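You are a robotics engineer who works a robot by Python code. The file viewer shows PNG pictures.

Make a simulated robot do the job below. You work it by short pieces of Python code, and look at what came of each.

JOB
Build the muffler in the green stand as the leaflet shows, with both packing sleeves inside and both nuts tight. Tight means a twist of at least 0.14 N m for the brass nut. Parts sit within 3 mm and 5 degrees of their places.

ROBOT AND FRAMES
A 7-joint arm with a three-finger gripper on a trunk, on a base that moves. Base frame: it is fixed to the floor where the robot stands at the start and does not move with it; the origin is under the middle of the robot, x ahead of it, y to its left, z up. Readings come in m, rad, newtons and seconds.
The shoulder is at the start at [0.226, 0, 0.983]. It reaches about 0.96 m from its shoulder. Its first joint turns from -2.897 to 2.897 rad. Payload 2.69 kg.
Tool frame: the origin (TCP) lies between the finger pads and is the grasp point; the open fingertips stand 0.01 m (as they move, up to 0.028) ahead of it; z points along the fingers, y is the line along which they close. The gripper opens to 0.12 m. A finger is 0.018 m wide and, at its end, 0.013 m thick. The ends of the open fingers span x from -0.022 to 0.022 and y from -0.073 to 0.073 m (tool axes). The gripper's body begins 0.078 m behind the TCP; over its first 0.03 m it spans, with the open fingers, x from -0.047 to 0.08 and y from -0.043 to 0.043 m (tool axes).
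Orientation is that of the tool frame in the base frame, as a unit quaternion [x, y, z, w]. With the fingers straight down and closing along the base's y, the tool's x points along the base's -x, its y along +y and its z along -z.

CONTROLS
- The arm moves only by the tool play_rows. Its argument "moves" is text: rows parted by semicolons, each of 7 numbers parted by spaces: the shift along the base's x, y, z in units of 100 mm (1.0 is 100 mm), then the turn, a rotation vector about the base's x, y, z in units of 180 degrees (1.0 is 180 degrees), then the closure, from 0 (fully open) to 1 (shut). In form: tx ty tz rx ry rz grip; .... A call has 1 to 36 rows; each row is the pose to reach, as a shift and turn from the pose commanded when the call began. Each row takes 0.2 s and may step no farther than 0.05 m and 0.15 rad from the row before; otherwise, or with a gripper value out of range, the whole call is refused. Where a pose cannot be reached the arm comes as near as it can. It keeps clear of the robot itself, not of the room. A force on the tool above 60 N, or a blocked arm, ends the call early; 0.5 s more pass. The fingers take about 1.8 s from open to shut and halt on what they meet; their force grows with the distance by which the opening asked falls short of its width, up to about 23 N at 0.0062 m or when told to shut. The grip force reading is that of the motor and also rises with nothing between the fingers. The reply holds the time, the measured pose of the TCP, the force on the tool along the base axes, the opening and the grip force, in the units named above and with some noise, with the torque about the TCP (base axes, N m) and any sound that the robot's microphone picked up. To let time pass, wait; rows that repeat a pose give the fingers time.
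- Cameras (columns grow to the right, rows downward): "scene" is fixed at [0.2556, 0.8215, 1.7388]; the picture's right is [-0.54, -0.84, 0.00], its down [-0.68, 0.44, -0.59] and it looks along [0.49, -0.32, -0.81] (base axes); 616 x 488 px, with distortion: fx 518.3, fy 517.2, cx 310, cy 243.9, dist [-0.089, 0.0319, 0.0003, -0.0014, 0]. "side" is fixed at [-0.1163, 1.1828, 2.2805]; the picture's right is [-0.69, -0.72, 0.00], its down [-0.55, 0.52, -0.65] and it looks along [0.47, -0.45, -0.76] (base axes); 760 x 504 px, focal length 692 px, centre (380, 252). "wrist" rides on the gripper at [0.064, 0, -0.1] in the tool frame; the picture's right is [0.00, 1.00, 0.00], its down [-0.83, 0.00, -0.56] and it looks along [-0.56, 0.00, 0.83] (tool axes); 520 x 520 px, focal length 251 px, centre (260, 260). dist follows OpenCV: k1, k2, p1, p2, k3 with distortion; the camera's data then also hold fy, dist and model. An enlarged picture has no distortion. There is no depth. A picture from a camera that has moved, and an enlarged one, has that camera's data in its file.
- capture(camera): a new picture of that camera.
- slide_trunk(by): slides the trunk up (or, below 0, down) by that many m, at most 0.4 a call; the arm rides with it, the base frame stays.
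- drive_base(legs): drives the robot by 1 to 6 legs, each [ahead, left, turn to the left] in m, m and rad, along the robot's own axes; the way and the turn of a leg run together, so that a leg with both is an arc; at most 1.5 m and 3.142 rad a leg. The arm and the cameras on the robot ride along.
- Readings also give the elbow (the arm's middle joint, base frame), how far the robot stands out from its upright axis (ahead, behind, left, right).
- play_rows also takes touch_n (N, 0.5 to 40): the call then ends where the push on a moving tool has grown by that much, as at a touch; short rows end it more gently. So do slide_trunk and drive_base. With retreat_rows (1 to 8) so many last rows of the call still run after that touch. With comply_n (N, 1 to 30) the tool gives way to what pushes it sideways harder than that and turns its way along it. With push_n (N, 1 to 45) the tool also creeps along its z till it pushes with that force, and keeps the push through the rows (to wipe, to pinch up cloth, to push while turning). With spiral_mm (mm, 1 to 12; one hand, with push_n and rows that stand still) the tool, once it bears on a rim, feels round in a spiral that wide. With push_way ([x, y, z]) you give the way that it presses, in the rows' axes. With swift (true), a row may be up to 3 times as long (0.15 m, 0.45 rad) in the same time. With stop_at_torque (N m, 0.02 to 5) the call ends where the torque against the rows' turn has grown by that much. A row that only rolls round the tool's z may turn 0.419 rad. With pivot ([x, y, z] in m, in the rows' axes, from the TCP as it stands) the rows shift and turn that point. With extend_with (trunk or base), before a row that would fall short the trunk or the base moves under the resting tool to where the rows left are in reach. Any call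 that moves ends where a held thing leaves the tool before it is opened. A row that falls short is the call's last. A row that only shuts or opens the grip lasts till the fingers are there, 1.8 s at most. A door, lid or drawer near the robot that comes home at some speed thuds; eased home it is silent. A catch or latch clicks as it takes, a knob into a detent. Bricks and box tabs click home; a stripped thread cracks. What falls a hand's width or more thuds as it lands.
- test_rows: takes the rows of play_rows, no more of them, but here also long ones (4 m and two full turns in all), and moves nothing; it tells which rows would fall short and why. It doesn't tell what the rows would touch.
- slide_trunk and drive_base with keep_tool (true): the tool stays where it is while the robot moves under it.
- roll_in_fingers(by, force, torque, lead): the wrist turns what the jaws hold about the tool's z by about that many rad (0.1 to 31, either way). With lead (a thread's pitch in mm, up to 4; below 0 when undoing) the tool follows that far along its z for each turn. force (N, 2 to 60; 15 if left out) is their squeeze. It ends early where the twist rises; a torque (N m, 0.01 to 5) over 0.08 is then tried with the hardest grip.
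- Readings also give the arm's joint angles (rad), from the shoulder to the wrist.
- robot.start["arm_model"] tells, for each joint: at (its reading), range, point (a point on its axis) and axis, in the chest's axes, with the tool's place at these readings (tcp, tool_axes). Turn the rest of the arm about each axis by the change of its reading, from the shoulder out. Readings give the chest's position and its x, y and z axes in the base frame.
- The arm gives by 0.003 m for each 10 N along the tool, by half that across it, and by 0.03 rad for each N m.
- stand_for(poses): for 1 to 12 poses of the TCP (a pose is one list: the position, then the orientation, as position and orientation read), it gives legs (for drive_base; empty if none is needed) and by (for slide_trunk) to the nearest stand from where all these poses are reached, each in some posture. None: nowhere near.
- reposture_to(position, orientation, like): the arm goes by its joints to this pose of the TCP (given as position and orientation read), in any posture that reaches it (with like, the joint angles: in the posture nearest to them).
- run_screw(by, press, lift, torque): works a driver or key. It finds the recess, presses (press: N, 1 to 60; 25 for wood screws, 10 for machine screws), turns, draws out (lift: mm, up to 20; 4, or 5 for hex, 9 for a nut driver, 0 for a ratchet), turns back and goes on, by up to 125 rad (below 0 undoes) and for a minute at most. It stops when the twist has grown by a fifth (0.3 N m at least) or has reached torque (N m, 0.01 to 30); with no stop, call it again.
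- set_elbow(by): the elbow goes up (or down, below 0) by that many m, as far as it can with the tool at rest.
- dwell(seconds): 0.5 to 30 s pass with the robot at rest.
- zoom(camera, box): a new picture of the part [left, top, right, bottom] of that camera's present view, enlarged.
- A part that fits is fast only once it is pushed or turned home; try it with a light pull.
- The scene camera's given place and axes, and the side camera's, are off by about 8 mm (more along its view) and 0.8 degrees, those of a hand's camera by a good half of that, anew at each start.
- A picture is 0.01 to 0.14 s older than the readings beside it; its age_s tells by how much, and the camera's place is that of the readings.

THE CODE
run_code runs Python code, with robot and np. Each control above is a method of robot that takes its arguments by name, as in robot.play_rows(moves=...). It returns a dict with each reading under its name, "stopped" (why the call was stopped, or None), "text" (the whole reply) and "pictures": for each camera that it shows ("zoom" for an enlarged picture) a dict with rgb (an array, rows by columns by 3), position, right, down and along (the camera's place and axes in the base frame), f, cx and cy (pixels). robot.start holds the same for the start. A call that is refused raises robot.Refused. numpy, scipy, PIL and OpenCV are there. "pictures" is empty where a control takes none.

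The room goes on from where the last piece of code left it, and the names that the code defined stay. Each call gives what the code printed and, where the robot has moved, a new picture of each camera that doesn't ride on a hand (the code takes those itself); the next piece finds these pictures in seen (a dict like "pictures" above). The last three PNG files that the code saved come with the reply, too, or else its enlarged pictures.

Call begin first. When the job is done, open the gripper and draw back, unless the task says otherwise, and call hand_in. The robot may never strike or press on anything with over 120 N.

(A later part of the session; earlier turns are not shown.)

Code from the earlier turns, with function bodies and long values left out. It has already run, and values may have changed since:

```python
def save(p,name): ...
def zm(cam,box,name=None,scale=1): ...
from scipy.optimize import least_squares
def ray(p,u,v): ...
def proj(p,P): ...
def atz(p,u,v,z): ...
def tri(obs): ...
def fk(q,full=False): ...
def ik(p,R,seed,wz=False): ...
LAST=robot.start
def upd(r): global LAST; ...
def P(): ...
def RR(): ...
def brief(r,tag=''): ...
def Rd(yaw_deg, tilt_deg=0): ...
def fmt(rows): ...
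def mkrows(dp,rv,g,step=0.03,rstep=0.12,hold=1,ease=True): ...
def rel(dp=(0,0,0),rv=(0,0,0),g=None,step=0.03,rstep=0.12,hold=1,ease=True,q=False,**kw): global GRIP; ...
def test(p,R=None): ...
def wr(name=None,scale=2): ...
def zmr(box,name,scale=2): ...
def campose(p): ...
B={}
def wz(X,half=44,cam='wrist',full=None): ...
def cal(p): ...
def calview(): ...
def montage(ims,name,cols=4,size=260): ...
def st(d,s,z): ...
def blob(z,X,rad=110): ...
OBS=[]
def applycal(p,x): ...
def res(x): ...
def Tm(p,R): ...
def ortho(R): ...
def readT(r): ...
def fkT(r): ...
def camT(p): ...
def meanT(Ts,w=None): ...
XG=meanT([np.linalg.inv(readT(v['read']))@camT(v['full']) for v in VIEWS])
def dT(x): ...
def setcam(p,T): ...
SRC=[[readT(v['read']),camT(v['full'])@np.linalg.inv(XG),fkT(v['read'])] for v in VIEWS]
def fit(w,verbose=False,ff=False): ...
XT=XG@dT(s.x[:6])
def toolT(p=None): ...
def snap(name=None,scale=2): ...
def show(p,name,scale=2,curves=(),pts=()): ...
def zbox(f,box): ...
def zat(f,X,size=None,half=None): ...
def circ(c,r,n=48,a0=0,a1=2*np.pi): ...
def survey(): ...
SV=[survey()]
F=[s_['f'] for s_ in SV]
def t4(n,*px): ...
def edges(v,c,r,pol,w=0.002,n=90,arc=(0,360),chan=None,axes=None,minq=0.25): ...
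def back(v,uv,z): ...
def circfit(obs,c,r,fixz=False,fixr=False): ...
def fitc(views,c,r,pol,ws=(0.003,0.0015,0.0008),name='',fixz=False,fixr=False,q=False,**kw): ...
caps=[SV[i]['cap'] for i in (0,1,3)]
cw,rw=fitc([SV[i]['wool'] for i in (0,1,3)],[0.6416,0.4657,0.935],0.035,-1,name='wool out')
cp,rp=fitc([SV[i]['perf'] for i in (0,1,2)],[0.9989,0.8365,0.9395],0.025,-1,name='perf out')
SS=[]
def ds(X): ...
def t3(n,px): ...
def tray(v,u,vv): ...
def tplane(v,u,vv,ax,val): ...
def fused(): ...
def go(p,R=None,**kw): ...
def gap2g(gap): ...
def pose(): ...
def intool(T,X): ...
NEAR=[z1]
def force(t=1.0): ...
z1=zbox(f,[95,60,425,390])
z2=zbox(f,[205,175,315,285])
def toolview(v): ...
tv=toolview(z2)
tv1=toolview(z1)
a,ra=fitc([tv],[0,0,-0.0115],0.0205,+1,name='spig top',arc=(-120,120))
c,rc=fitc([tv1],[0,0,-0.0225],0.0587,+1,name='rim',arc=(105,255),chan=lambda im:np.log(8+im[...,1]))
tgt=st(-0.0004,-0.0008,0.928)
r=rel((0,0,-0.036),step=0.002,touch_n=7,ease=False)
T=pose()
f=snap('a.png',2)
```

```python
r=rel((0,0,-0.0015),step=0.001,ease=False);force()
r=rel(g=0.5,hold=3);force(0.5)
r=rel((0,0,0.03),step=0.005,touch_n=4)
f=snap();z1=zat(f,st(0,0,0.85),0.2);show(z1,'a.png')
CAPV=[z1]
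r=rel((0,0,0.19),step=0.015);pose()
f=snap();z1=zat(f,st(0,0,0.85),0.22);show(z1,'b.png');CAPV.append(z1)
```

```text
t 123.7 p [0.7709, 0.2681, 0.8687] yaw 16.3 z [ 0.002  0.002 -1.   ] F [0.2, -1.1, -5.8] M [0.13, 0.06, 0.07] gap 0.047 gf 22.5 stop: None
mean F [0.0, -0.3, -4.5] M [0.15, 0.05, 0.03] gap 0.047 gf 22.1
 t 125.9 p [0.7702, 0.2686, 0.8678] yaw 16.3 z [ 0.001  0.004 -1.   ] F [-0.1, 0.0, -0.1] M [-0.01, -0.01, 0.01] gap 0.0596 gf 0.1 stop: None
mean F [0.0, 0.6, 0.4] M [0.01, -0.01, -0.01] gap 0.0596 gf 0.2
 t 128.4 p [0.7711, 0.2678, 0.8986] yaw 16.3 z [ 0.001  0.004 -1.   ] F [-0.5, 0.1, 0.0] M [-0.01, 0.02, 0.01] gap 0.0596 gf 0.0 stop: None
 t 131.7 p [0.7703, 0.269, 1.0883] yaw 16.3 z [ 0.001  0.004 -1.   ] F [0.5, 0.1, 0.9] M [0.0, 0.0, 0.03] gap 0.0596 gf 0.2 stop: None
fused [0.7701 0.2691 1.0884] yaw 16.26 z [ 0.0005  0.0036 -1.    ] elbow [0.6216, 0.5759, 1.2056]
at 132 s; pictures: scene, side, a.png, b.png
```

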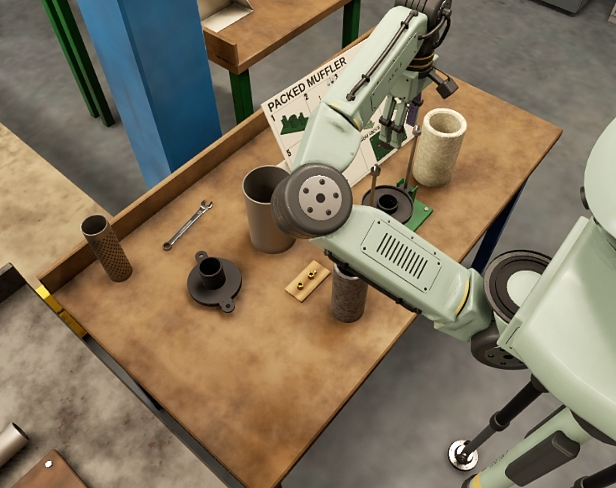

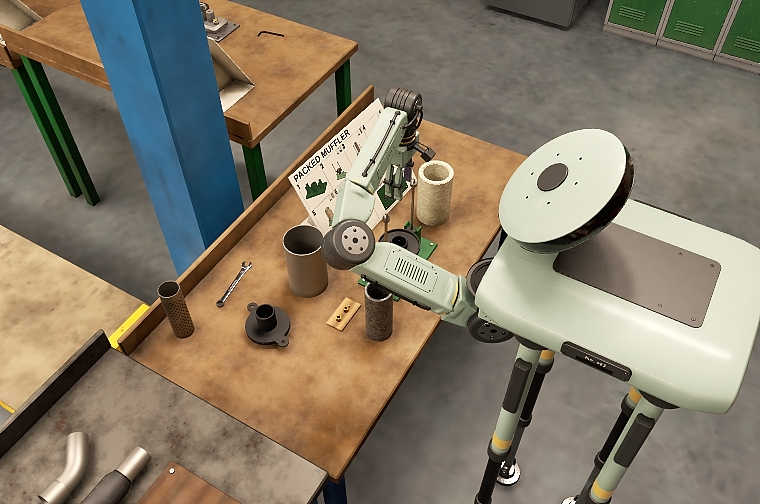

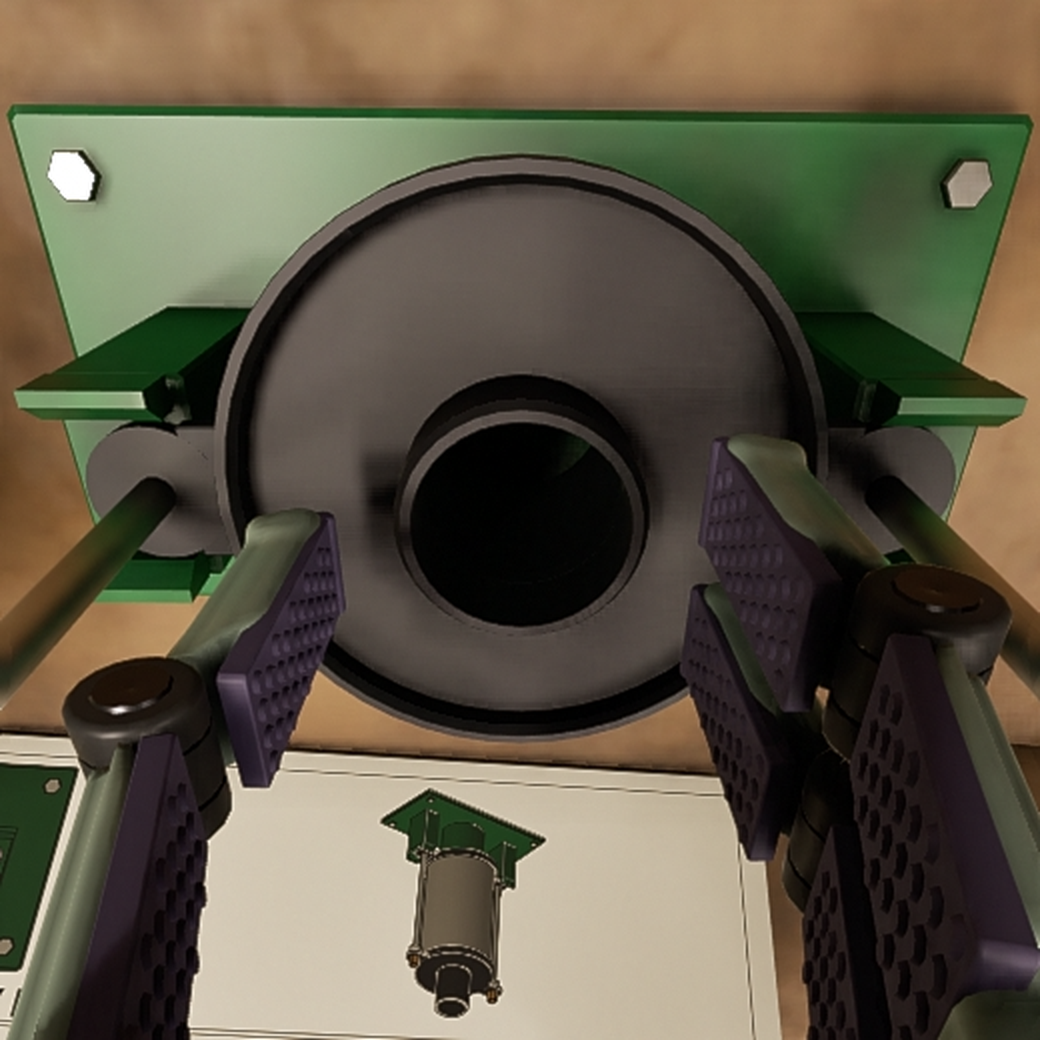

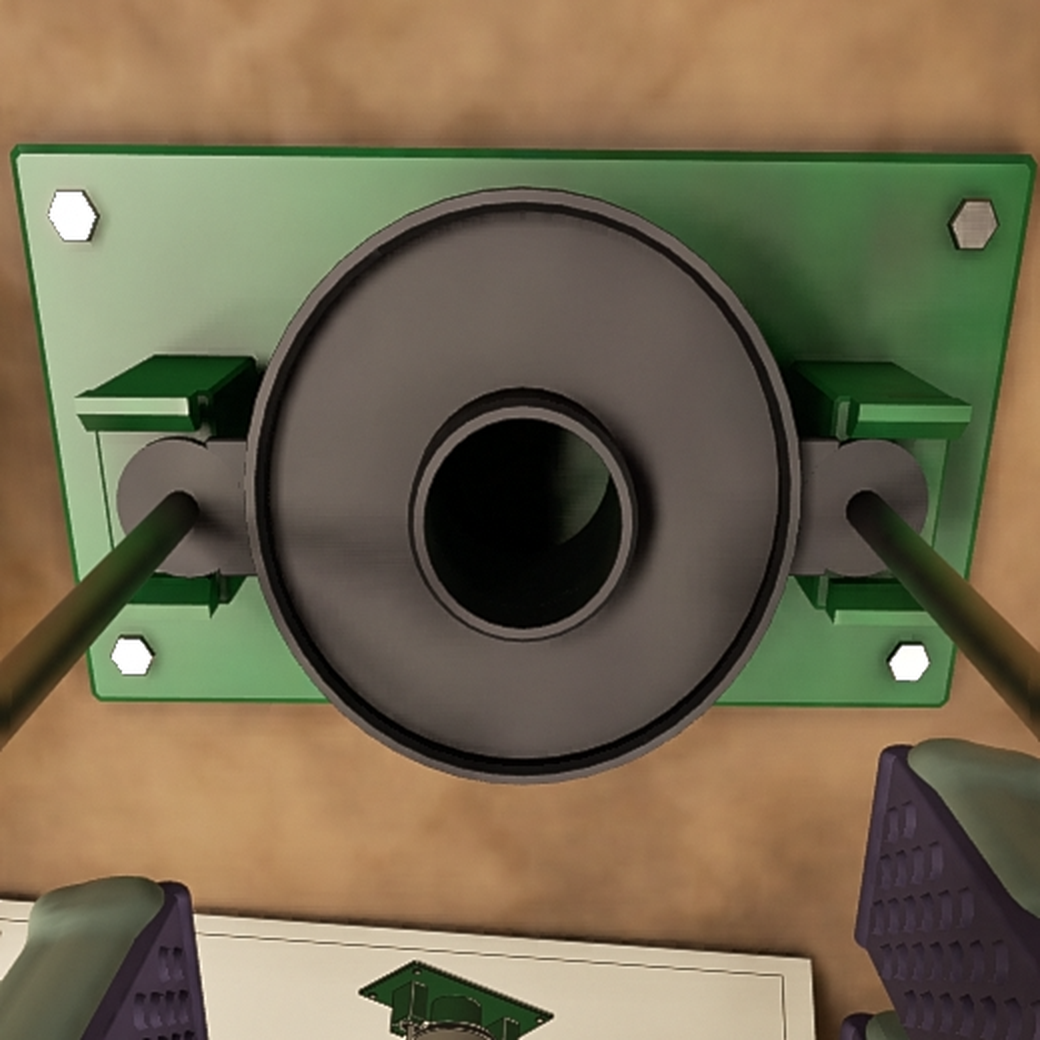

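```python
def rodviews(f): return [zat(f,st(0,sg*0.074,1.025),0.04) for sg in (-1,1)]
RV=[rodviews(f)]
for (d,s_,z,yaw) in [(0.0,0.0,1.10,-50),(0.0,0.0,1.10,-110),(0.03,0,1.10,-164)]:
    go(st(d,s_,z),Rd(yaw),g=0.0,q=True);f=snap();CAPV.append(zat(f,st(0,0,0.85),0.2));RV.append(rodviews(f))
cs,rs=fitc(CAPV,st(0,0,0.857),0.0205,+1,name='spig in');print(ds(cs))
montage([v['rgb'] for rv in RV for v in rv],'a.png',4,390)
```

```text
spig in c [0.7717 0.2696 0.856 ] D 41.1 e 0.17 [([0.7712, 0.2693], 40.9, 0.05, 90), ([0.7717, 0.2698], 40.9, 0.07, 90), ([0.7714, 0.2688], 40.9, 0.05, 90), ([0.7719, 0.27], 40.8, 0.05, 90), ([0.7719, 0.2696], 40.9, 0.03, 86)]
[-0.0002  0.0006  0.856 ]
at 139 s; pictures: scene, side, a.png
```

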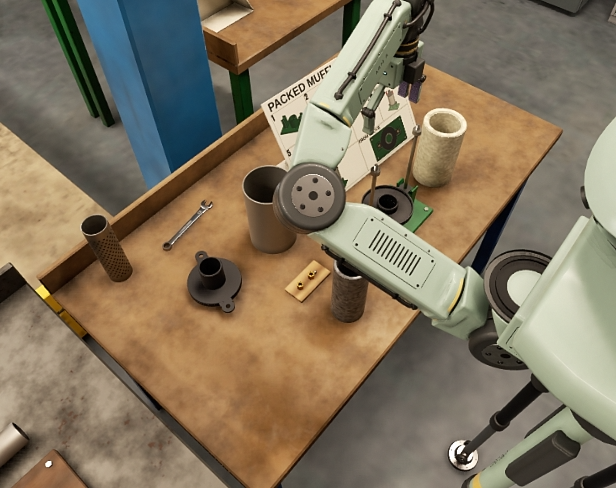

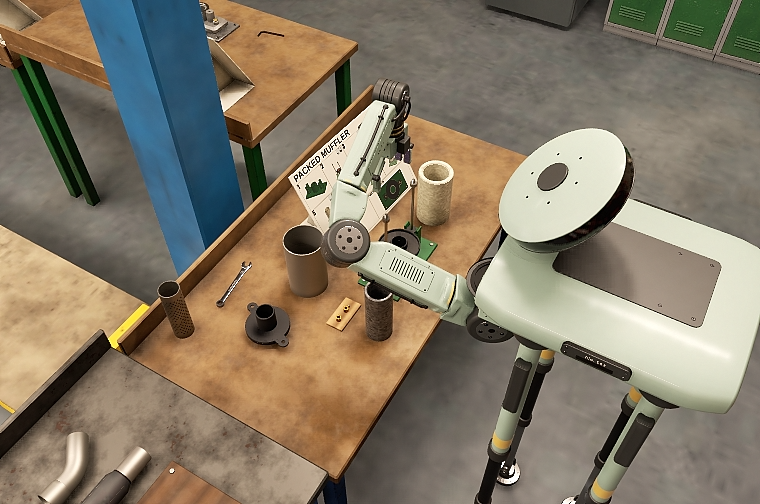

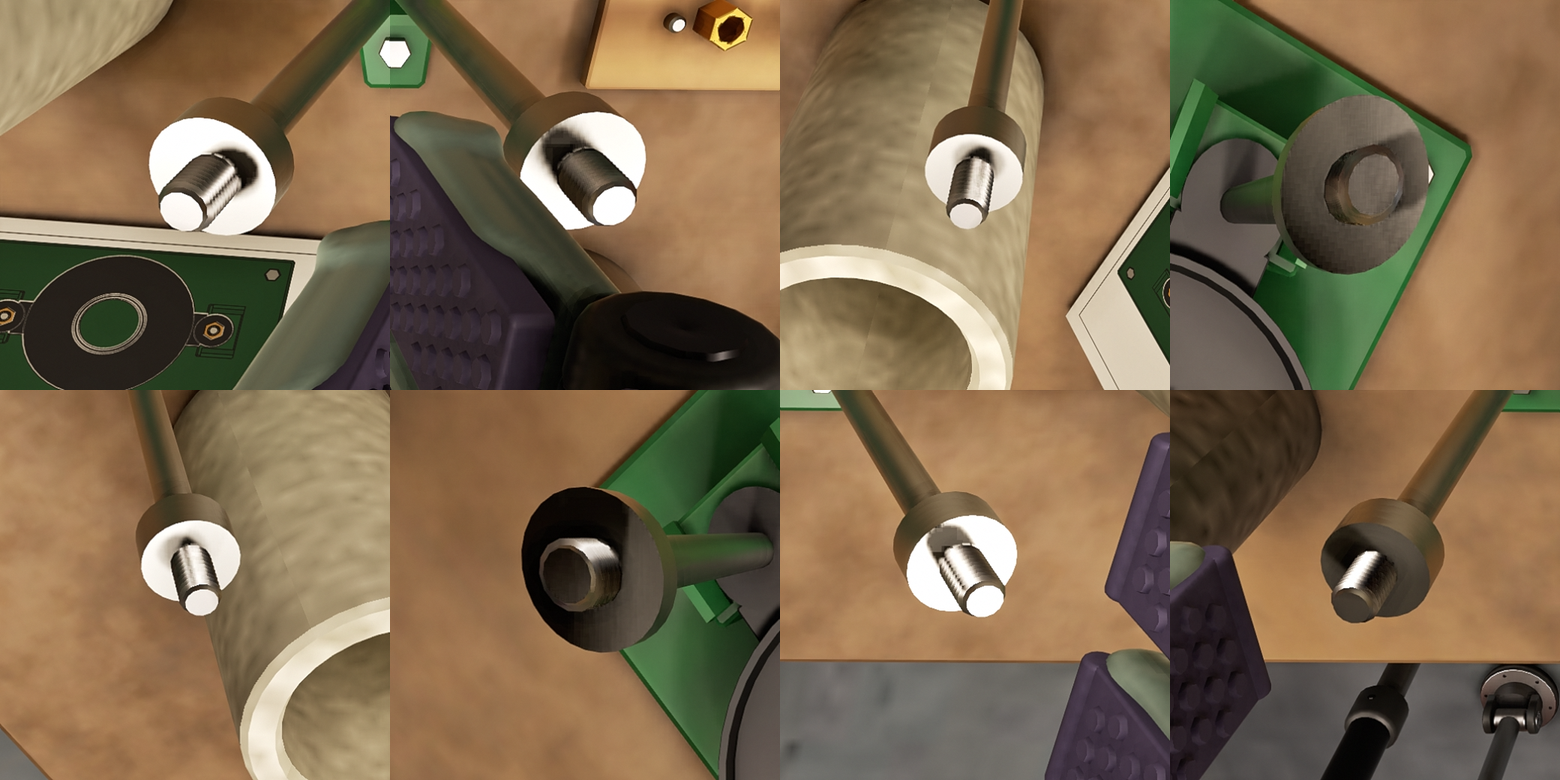

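```python
k=520/390
A_=[(181,211),(965-780,215),(202,603-390),(986-780,600-390)]
B_=[(615-390,205),(1374-1170,186),(567-390,578-390),(1351-1170,604-390)]
TIP=[]
for j,pp in enumerate((A_,B_)):
    X,e=tri([(RV[i][j],p[0]*k,p[1]*k) for i,p in enumerate(pp)]);print(X,ds(X),e);TIP.append(X)
col,rcol=fitc([RV[i][0] for i in range(4)],TIP[0]-[0,0,0.016],0.011,-1,name='collar',ws=(0.002,0.001,0.0005));print(ds(col))
print('perf',ds(cp),'robot',ds(np.r_[LAST['robot x, y, heading'][:2],0]))
def q_(R): return R.as_quat().tolist()
for z in (0.945,1.0,1.12):
    print(z,robot.stand_for(poses=[[1.002,0.839,z]+q_(Rd(16))])['text'])
f=snap('a.png',1.5)
print('table edge',ds(atz(F[1],851/2,128/2,0.76)),ds(atz(F[1],260/2,2/2,0.76)))
print('feet',ds(atz(F[3],443/2,515/2,0.02)),ds(atz(F[3],536/2,538/2,0.02)))
print('other table corner',ds(tri([(F[1],960/2,124/2),(F[3],97/2,473/2)])[0]))
```

```text
[0.7927 0.1977 1.0305] [ 0.0001 -0.0743  1.0305] [0.0005, 0.0009, 0.0003, 0.0001]
[0.7509 0.3413 1.0303] [-0.0004  0.0752  1.0303] [0.0009, 0.0006, 0.0004, 0.0001]
collar c [0.7928 0.1983 1.0179] D 19.2 e 0.14 [([0.7945, 0.1974], 19.6, 0.02, 80), ([0.7935, 0.195], 19.5, 0.02, 76), ([0.7928, 0.196], 19.5, 0.02, 77), ([0.7914, 0.1962], 19.5, 0.02, 78)]
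[ 0.0003 -0.0737  1.0179]
perf [0.3818 0.4862 0.9367] robot [-0.5776  0.2138  0.    ]
0.945 legs: [[0.225, 0.075, 0.0]]
by: 0.0
1.0 legs: [[0.225, 0.075, 0.0]]
by: 0.0
1.12 legs: [[0.225, 0.075, 0.0]]
by: 0.0
table edge [-0.1882  0.6187  0.76  ] [-0.1881  0.2079  0.76  ]
feet [-0.7059  0.3664  0.02  ] [-0.7184  0.0883  0.02  ]
other table corner [-0.1891  0.6513  0.8302]
at 139 s; pictures: scene, side, a.png
```

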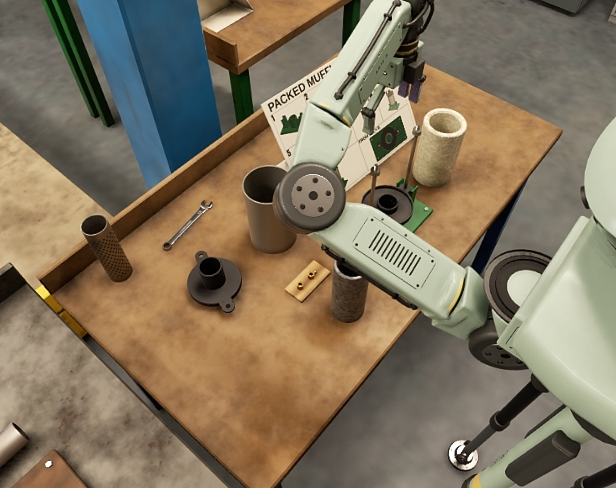

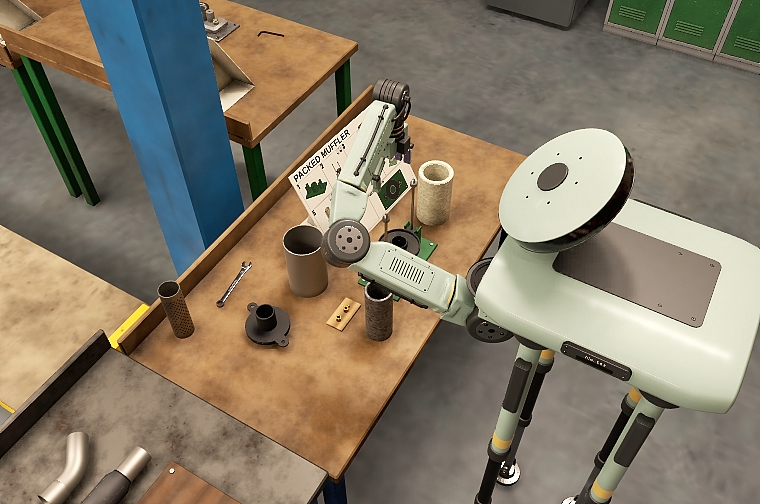

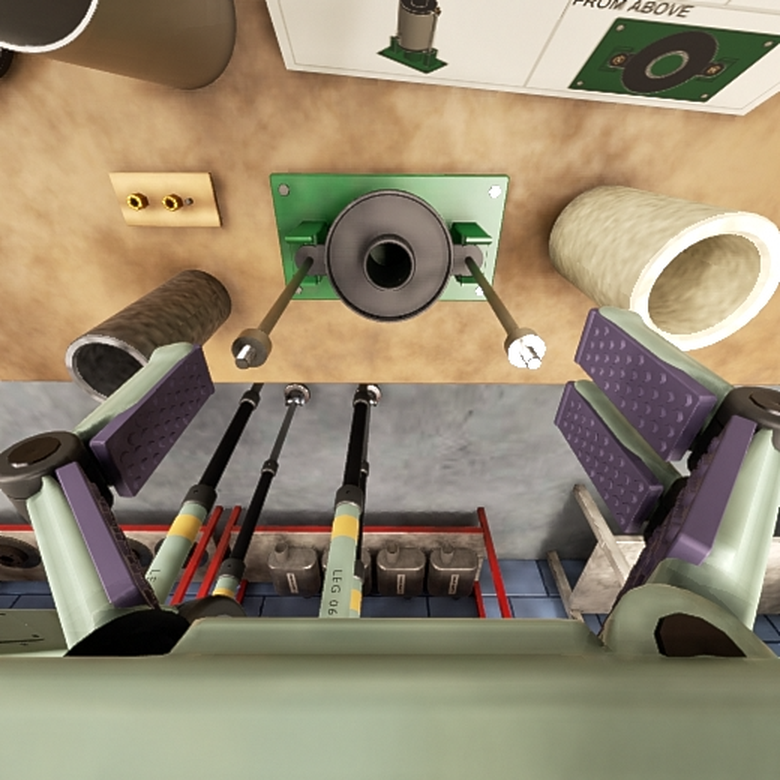

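```python
AX0=np.array([0.7717,0.2696,0])
go(st(0.0,0.0,1.13),Rd(-74),q=True)
r=upd(robot.drive_base(legs=[[0,0.21,0],[0.09,0,0]]));brief(r);print(r['robot x, y, heading'],ds(np.r_[r['robot x, y, heading'][:2],0]),r['elbow'])
f=snap('a.png',1.5)
print(test([0.96,0.82,1.03],Rd(16))['text']);print(test([1.002,0.839,0.93],Rd(16))['text'])
```

```text
t 146.3 p [0.7995, 0.4975, 1.1306] yaw -74.2 z [ 0.004  0.005 -1.   ] F [0.6, 0.2, -0.5] M [0.0, 0.01, 0.0] gap 0.1199 gf 0.0 stop: None
[0.1817, 0.5421, 0.278] [-0.4919  0.4256  0.    ] [0.6404, 0.7917, 1.2277]
every row is in reach
every row is in reach
at 146 s; pictures: scene, side, a.png
```

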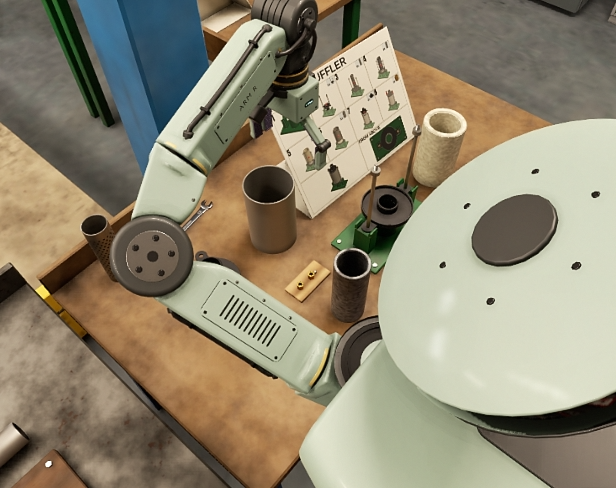

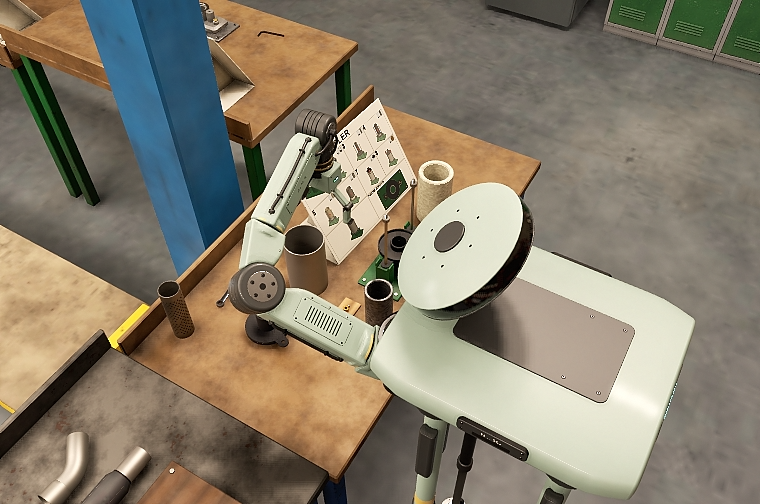

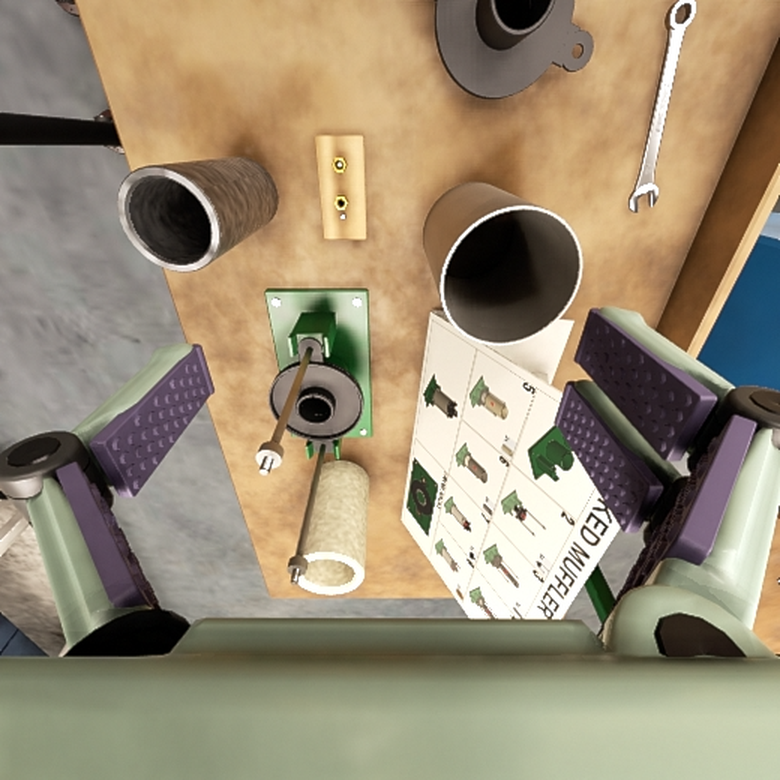

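```python
def boltcheck(f,keys='abcd'):
    out=[]
    for k in keys:
        u,v=proj(f,B[k])[0]
        if not(10<u<510 and 10<v<405): continue
        z=zat(f,B[k],0.02);b=blob(z,B[k],50)
        if b is not None:
            X=back(z,b[1][None],B[k][2])[0];out.append((k,np.round((X-B[k])[:2]*1000,1).tolist(),int(b[2])))
    print('bolts',out)
boltcheck(f)
SH=[zat(f,np.array([0.89,0.498,0.94]),0.15)];WL=[zat(f,cw,0.11)]
go([0.88,0.70,1.09],Rd(-50),q=True);f=snap();SH.append(zat(f,np.array([0.89,0.498,0.94]),0.15));TC=[zat(f,np.array([0.852,0.675,0.8]),0.2)]
go([0.95,0.81,1.04],Rd(16),q=True);f=snap();PF=[zat(f,cp,0.08)]
go([1.002,0.839,1.0],Rd(16),g=gap2g(0.08));pose();f=snap();PF.append(zat(f,cp,0.08))
cp,rp=fitc(PF+[SV[2]['perf']],[1.0035,0.841,0.937],0.0268,-1,name='perf out')
cp2,rp2=fitc(PF,cp,0.0252,+1,name='perf in',ws=(0.001,0.0007))
csh,rsh=fitc(SH+[SV[0]['shell']],[0.8935,0.498,0.941],0.0538,-1,name='shell out')
show(f,'a.png',1.5,[circ(cp,rp)]);montage([show(v,None,1,[circ(cp,rp),circ(cp2,rp2)]) for v in PF]+[show(v,None,1,[circ(csh,rsh)]) for v in SH],'b.png',2,520)
```

```text
bolts [('a', [-0.3, -1.1], 1141), ('b', [6.6, -8.5], 3330), ('d', [-0.5, -1.5], 402)]
 t 153.2 p [1.001, 0.837, 0.9988] yaw 16.0 z [-0.002 -0.    -1.   ] F [0.6, 0.8, 0.5] M [0.03, -0.01, 0.03] gap 0.08 gf 0.0 stop: None
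fused [1.002  0.8376 0.9991] yaw 15.98 z [-0.0007 -0.0014 -1.    ] elbow [0.6476, 0.8425, 1.149]
perf out c [1.0021 0.8407 0.9387] D 53.2 e 0.10 [([1.0031, 0.8411], 53.7, 0.03, 73), ([1.0027, 0.8409], 53.7, 0.05, 90), ([1.0043, 0.8418], 54.1, 0.1, 90)]
perf in c [1.0017 0.8405 0.9395] D 49.9 e 0.03 [([1.0022, 0.8407], 50.1, 0.03, 90), ([1.0021, 0.8406], 50.1, 0.02, 90)]
shell out c [0.8989 0.4974 0.9389] D 108.4 e 0.19 [([0.8983, 0.4977], 107.7, 0.05, 78), ([0.8956, 0.4982], 112.2, 0.14, 46), ([0.8959, 0.4978], 108.4, 0.21, 90)]
at 153 s; pictures: scene, side, a.png, b.png
```

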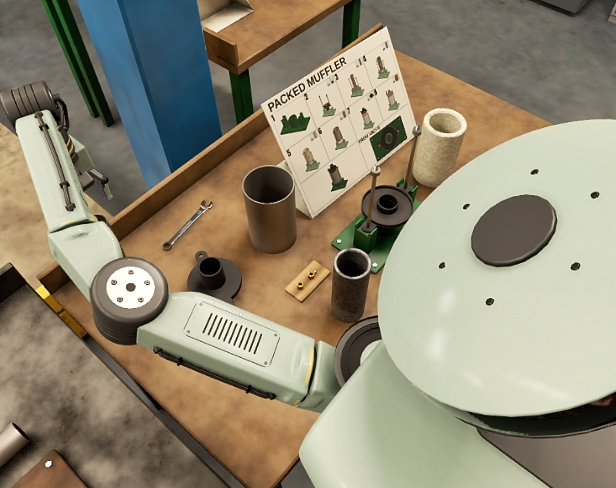

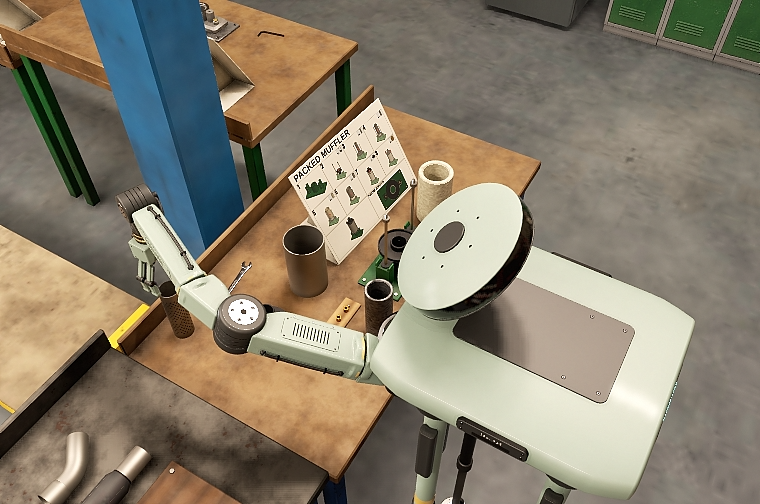

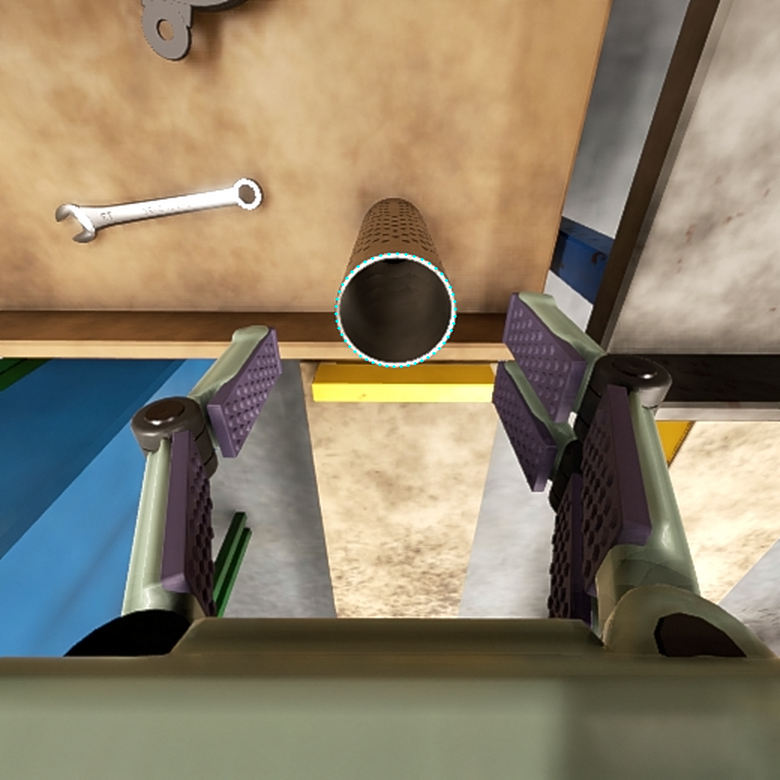

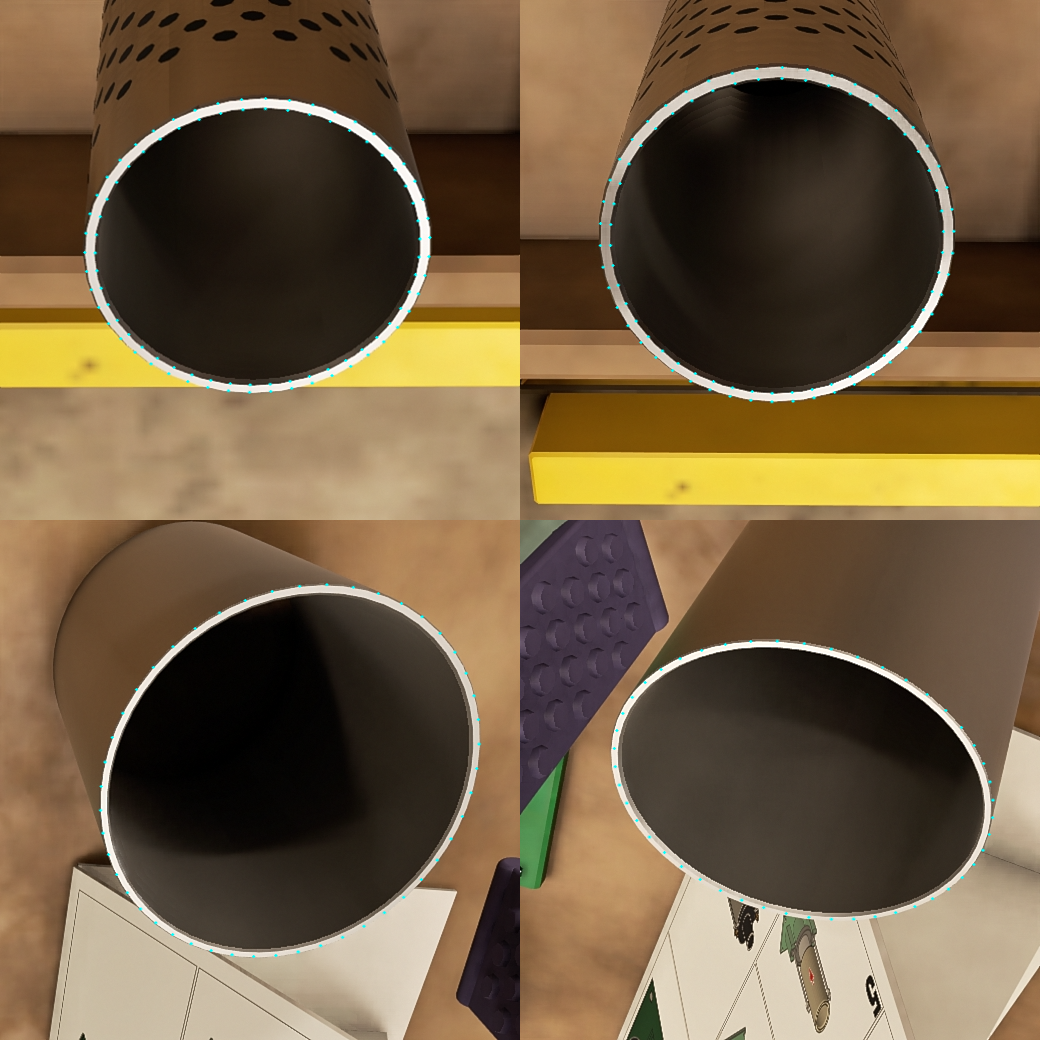

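```python
PERF=np.array([1.0020,0.8406,0.939])
go(PERF+[0,0,0.04],Rd(16),q=True,step=0.01);pose()
r=go(PERF+[0,0,-0.008],None,step=0.006,touch_n=3,g=gap2g(0.07));T=pose()
f=snap();z1=zat(f,PERF,0.085)
c_,r_=fitc([z1],PERF,0.0251,+1,name='perf in',ws=(0.0015,0.001,0.0006));print(intool(f['T'],c_))
z2=zat(f,PERF-[0.015,0.004,0.178],0.08)
show(z1,'a.png',1.5,[circ(c_,r_)]);show(z2,'b.png',1.5,[circ(np.r_[c_[:2],0.76],0.027)])
```

```text
fused [1.0028 0.841  0.9782] yaw 16.03 z [-0.0005  0.0003 -1.    ] elbow [0.6509, 0.8478, 1.1427]
 t 157.1 p [1.001, 0.8416, 0.933] yaw 16.4 z [ 0.  0. -1.] F [-0.1, -0.3, -0.2] M [0.01, -0.02, 0.01] gap 0.07 gf 0.1 stop: None
fused [1.0014 0.8412 0.9324] yaw 16.49 z [ 0.0001 -0.0006 -1.    ] elbow [0.6448, 0.8609, 1.1201]
perf in c [1.0005 0.841  0.939 ] D 49.6 e 0.04 [([1.0005, 0.841], 49.6, 0.04, 86)]
[ 0.9928  0.1418 -6.5921]
at 157 s; pictures: scene, side, a.png, b.png
```

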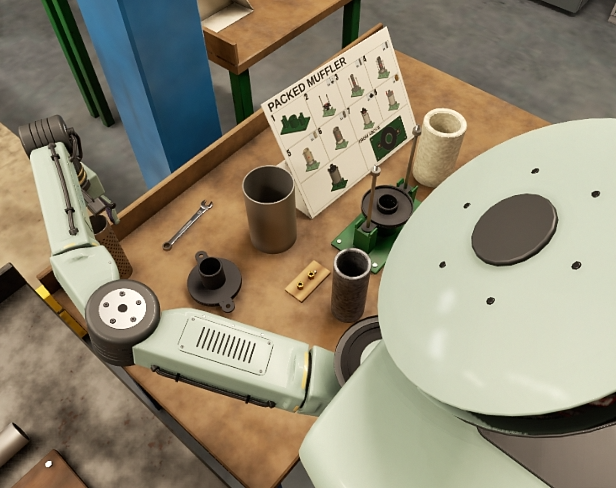

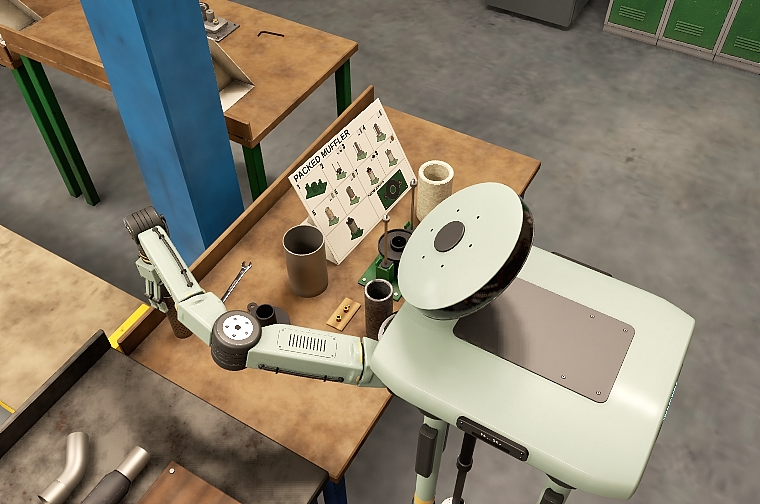

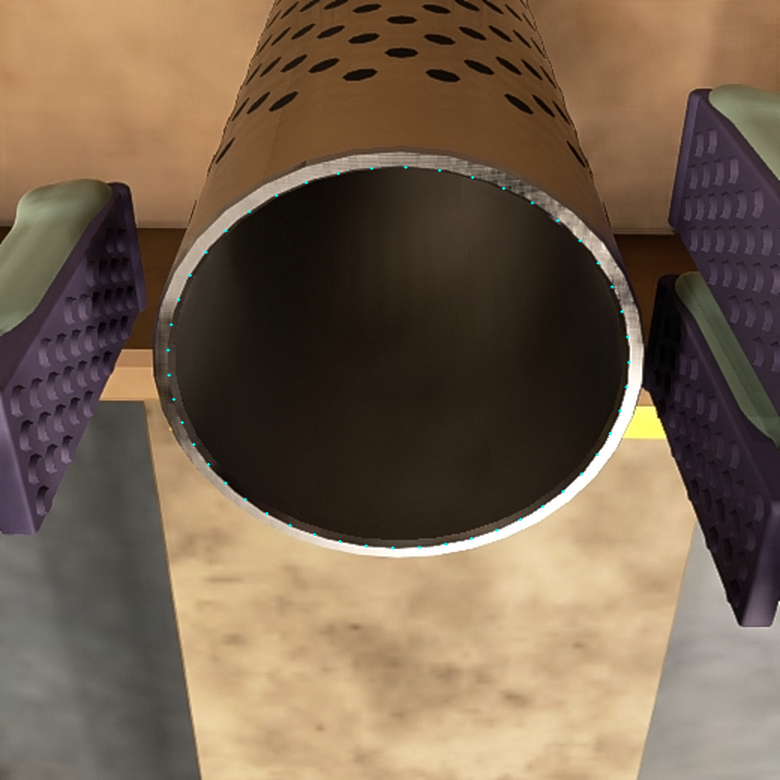

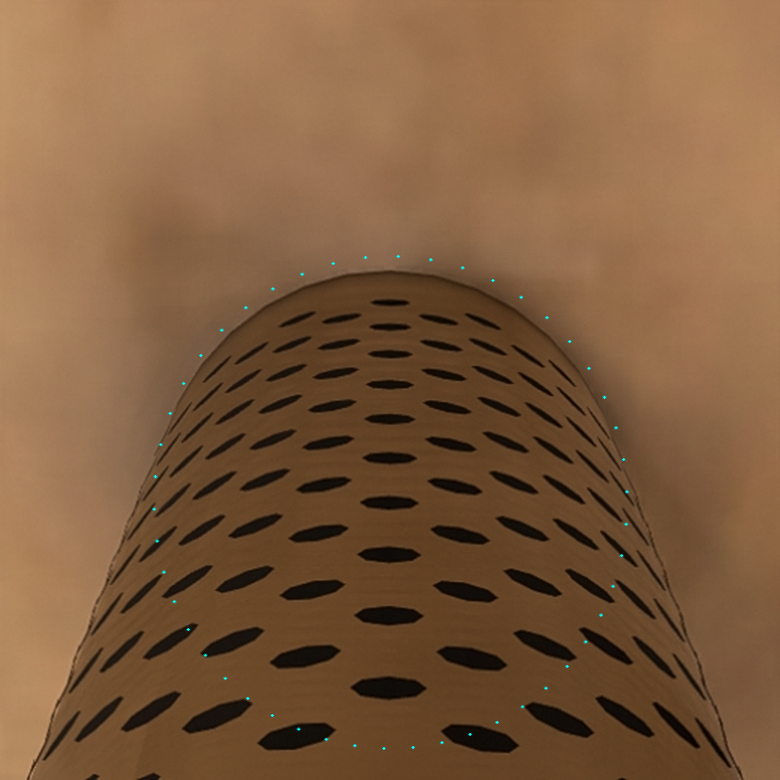

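```python
PO=[]  # (name, view (needs T), uv)
for i,k_,z,uv in OBS:
    zz=dict(z);zz['T']=meanT(SRC[i]);PO.append(('b'+k_,zz,uv))
def addcirc(name,views,c,r,pol,**kw):
    for v in views:
        v=setcam(v,v['T']@XT)
        cc,rr=fitc([v],c,r,pol,q=True,**kw);PO.append((name,v,proj(v,cc)[0]))
addcirc('sp1',caps+NEAR,[0.6141,0.643,0.836],0.0205,+1)
addcirc('sp2',CAPV,[0.7717,0.2696,0.856],0.0205,+1)
addcirc('sock',[s_['so'] for s_ in SS],[0.7722,0.2692,0.8317],0.0282,+1,ws=(0.0015,0.001,0.0006))
addcirc('perf',PF+[z1],[1.0015,0.8407,0.939],0.025,+1,ws=(0.0015,0.001,0.0006))
addcirc('wool',[SV[i]['wool'] for i in (0,1,3)]+WL,cw,0.0346,-1,ws=(0.0015,0.001,0.0006))
for j,pp in enumerate((A_,B_)):
    for i,p in enumerate(pp): PO.append(('tip%d'%j,RV[i][j],np.array(p)*520/390))
names=sorted({o[0] for o in PO})
X0={n:tri([(setcam(v,v['T']@XT),*uv) for m,v,uv in PO if m==n])[0] for n in names}
def resb(x):
    X=XG@dT(x[:6]);out=[]
    for n,v,uv in PO:
        Pk=x[6+3*names.index(n):][:3];vv=setcam(v,v['T']@X);dist=(Pk-vv['position'])@vv['along']
        sig=np.hypot(0.35,0.9*dist)*(1.7 if n[0]=='b' else 1)
        out+=list((proj(vv,Pk)[0]-uv)/v['f']*dist*1000/sig)
    Xi=np.linalg.inv(X)
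    for (u,v_),Pt in [((135,230),(0.009,-0.06,0.010)),((393,206),(0.022,0.06,0.010)),((215,215),(0.009,-0.0239,0.028)),((307,193),(0.022,0.0239,0.028))]:
        c=(Xi@np.r_[Pt,1])[:3];out+=list((np.array([260+251.1*c[0]/c[2]-u,260+251.1*c[1]/c[2]-v_]))/251.1*c[2]*1000/0.8)
    return np.r_[out,x[:3]/0.003,x[3:6]/0.005]
s=least_squares(resb,np.r_[np.zeros(6),np.concatenate([X0[n] for n in names])],x_scale=0.001,loss='soft_l1',f_scale=1.5)
XN=XG@dT(s.x[:6]);print(XT);print(XN);print('rms',np.sqrt((s.fun**2).mean()),'sd',np.sqrt(np.diag(np.linalg.inv(s.jac.T@s.jac)))[:6])
for j,n in enumerate(names): print(n,s.x[6+3*j:9+3*j],X0[n])
```

```text
[[ 0.004  -0.8305 -0.557   0.065 ]
 [ 1.      0.0045  0.0004  0.0005]
 [ 0.0022 -0.557   0.8305 -0.0982]
 [ 0.      0.      0.      1.    ]]
[[ 0.0075 -0.8317 -0.5551  0.064 ]
 [ 1.      0.0068  0.0033  0.    ]
 [ 0.001  -0.5551  0.8318 -0.0978]
 [ 0.      0.      0.      1.    ]]
rms 0.7098782853032632 sd [0.0003 0.0005 0.0008 0.0012 0.0011 0.0015]
ba [0.7913 0.3852 0.7712] [0.7916 0.3852 0.7717]
bb [0.6932 0.3565 0.7719] [0.6934 0.3568 0.7722]
bc [0.7524 0.153  0.7715] [0.752  0.1529 0.772 ]
bd [0.8508 0.1813 0.7704] [0.8505 0.1809 0.771 ]
perf [1.0038 0.8415 0.9351] [1.0035 0.8414 0.9354]
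sock [0.7721 0.269  0.8325] [0.7721 0.2691 0.8319]
sp1 [0.6142 0.6427 0.8359] [0.6141 0.643  0.8356]
sp2 [0.7719 0.2694 0.8567] [0.7717 0.2695 0.8562]
tip0 [0.7929 0.1985 1.0313] [0.7927 0.1977 1.0305]
tip1 [0.7509 0.3405 1.0308] [0.7509 0.3413 1.0303]
wool [0.6441 0.4677 0.9347] [0.6434 0.4679 0.9351]
at 157 s; pictures: none, as the robot has not moved
```

```python
XT=XN
for j,n in enumerate(names):
    if n[0]=='b': B[n[1]]=s.x[6+3*j:9+3*j]
AX0=np.array([0.7719,0.2694,0])
def inhand(Rtop,pol,Rbot,L,ztop,name=None,arc=(125,235),botpol=0,wt=(0.002,0.001,0.0006),wb=(0.003,0.0015,0.001),chan=None,arct=(0,360),c0=(0,0)):
    # returns top and bottom centres in the 'tool-up' frame (X away from camera, Y=tool y, Z up)
    f=snap();T=f['T'];M=np.diag([-1.,1,-1,1])
    def W(X): return (T@M@np.r_[X,1])[:3]
    zt=toolview(zat(f,W([-0.1*Rtop,0,ztop]),Rtop*3.0));zb=toolview(zat(f,W([-Rbot*0.6,0,ztop-L]),Rbot*2.6))
    a,ra=fitc([zt],[c0[0],c0[1],ztop],Rtop,pol,q=True,ws=wt,arc=arct)
    b,rb=fitc([zb],[a[0],a[1],ztop-L],Rbot,botpol,q=True,ws=wb,arc=arc,fixr=True,chan=chan)
    print('top',a*1000,'D %.2f'%(2000*ra),'bottom',b*1000,'| world top',W(a),'bottom',W(b))
    if name: montage([show(zt,None,1.5,[circ(a,ra)]),show(zb,None,1.5,[circ(b,rb)])],name,2,780)
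    return a,b,f
rel(g=gap2g(0.058),q=True)
r=rel(g=1.0,hold=3);force(0.5)
a,b,f=inhand(0.025,+1,0.0268,0.178,0.0055,None)
r=rel((0,0,0.03),step=0.006);force(0.5)
a,b,f=inhand(0.025,+1,0.0268,0.178,0.0055,'a.png')
```

```text
t 159.3 p [1.0011, 0.8392, 0.9314] yaw 16.4 z [ 0.001  0.004 -1.   ] F [0.0, -0.1, -0.2] M [0.03, -0.03, 0.03] gap 0.0533 gf 22.7 stop: None
mean F [0.7, -0.3, -0.3] M [0.03, 0.0, 0.0] gap 0.0533 gf 21.9
top [0.8093 0.5712 5.5   ] D 49.94 bottom [   0.6084   -0.1215 -172.5   ] | world top [1.002  0.8403 0.9372] bottom [1.0023 0.8402 0.7592]
 t 161.5 p [1.0025, 0.8405, 0.9628] yaw 16.6 z [ 0.002  0.002 -1.   ] F [0.1, -0.5, -2.9] M [-0.02, 0.01, 0.01] gap 0.0533 gf 22.5 stop: None
mean F [0.4, -0.5, -3.1] M [0.01, -0.01, -0.03] gap 0.0533 gf 21.8
top [0.7913 0.5776 5.5   ] D 49.95 bottom [   0.6402   -0.1203 -172.5   ] | world top [1.0026 0.8415 0.9678] bottom [1.0029 0.8413 0.7898]
at 162 s; pictures: scene, side, a.png
```

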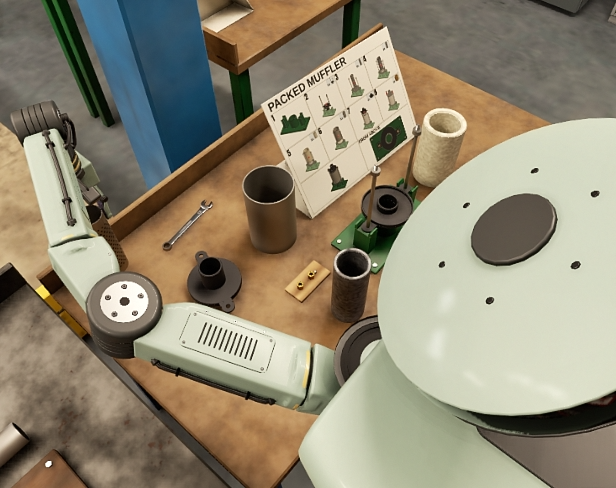

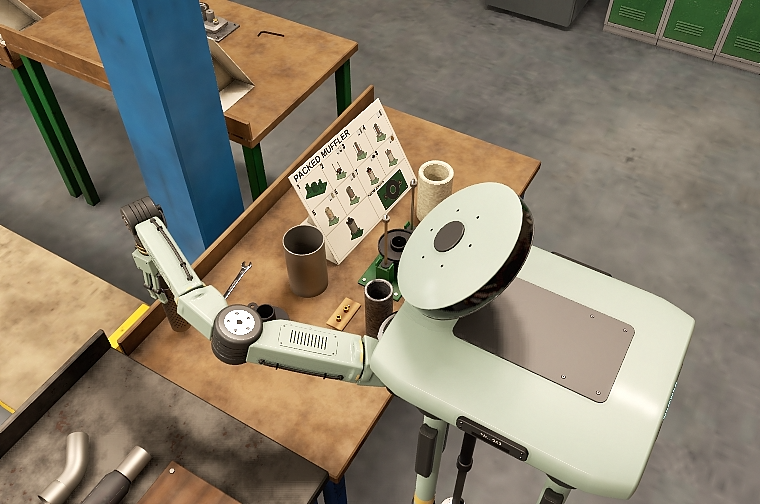

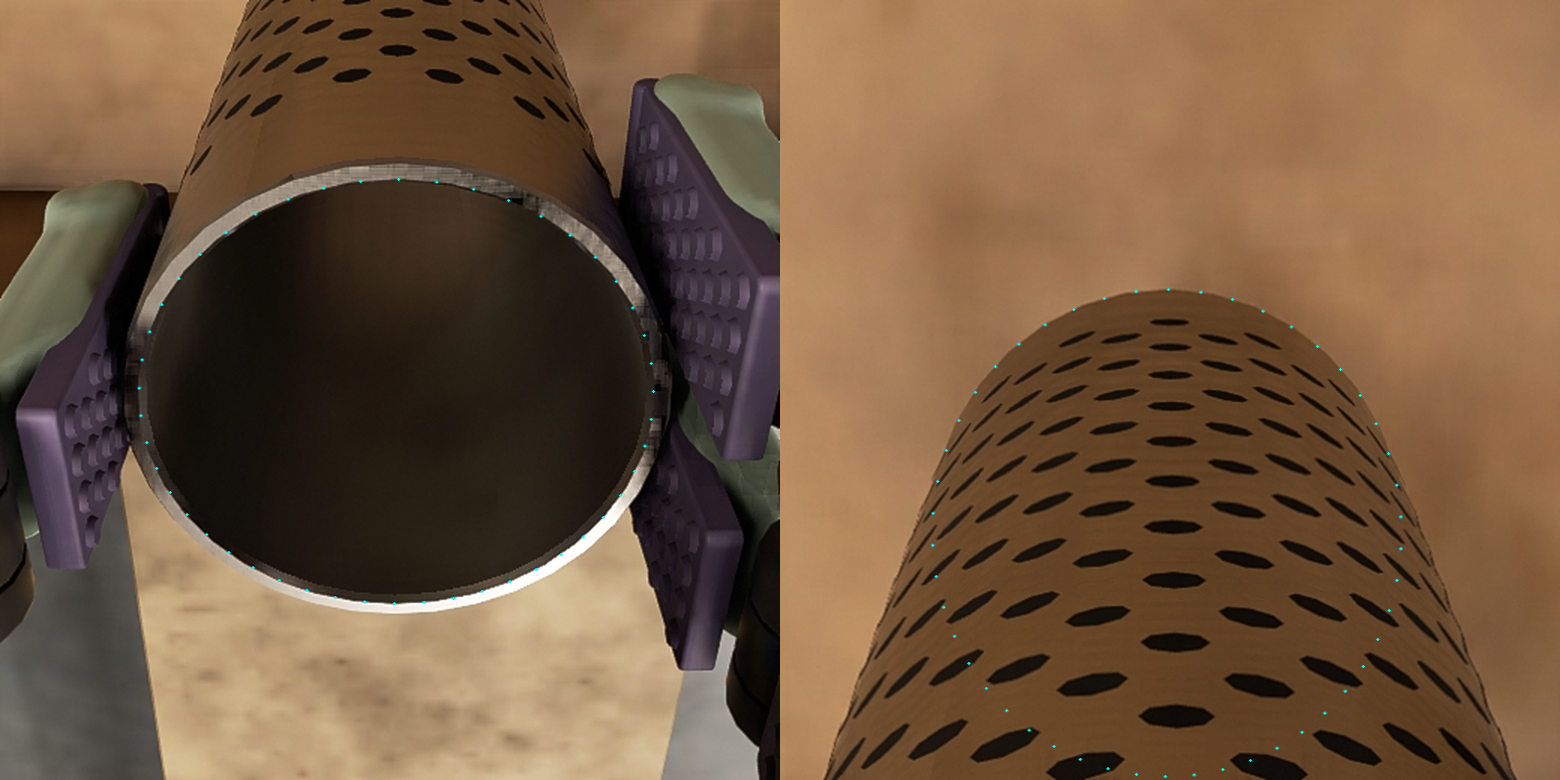

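```python
go([1.0,0.839,1.06],None,step=0.015,q=True)
go(st(0.15,0.45,1.12),Rd(-30),step=0.018,q=True)
go(st(-0.032,0.4256,1.15),Rd(-74),step=0.018);print(LAST['elbow'],LAST['joint angles'])
r=upd(robot.drive_base(legs=[[-0.068,0,0],[0,-0.4256,0]]));brief(r);print(r['robot x, y, heading'],ds(np.r_[r['robot x, y, heading'][:2],0]),ds(P()),r['elbow'])
f=snap('b.png',1.5);boltcheck(f)
a,b,f=inhand(0.025,+1,0.0268,0.178,0.0055,'a.png')
```

```text
t 170.8 p [0.624, 0.6698, 1.1497] yaw -74.2 z [-0.007 -0.002 -1.   ] F [-0.1, 0.6, -3.8] M [-0.03, 0.04, -0.03] gap 0.0533 gf 22.5 stop: None
[0.4413, 0.9236, 1.2045] [-1.236, 1.993, 0.646, 2.091, -2.494, -2.018, 0.281]
 t 175.1 p [0.673, 0.2351, 1.1497] yaw -74.3 z [-0.007  0.    -1.   ] F [0.0, 0.1, -3.0] M [0.02, -0.03, -0.03] gap 0.0533 gf 22.7 stop: None
[0.2341, 0.1151, 0.274] [-0.5596  0.0007  0.    ] [-0.1046 -0.0053  1.1497] [0.4904, 0.4898, 1.2064]
bolts [('a', [0.6, -0.4], 1679), ('b', [0.7, -0.2], 1621), ('d', [0.3, -0.6], 768)]
top [-0.7073  0.4457  5.5   ] D 49.93 bottom [   0.6866   -0.1297 -172.5   ] | world top [0.6739 0.2362 1.1554] bottom [0.6725 0.2345 0.9774]
at 175 s; pictures: scene, side, b.png, a.png
```

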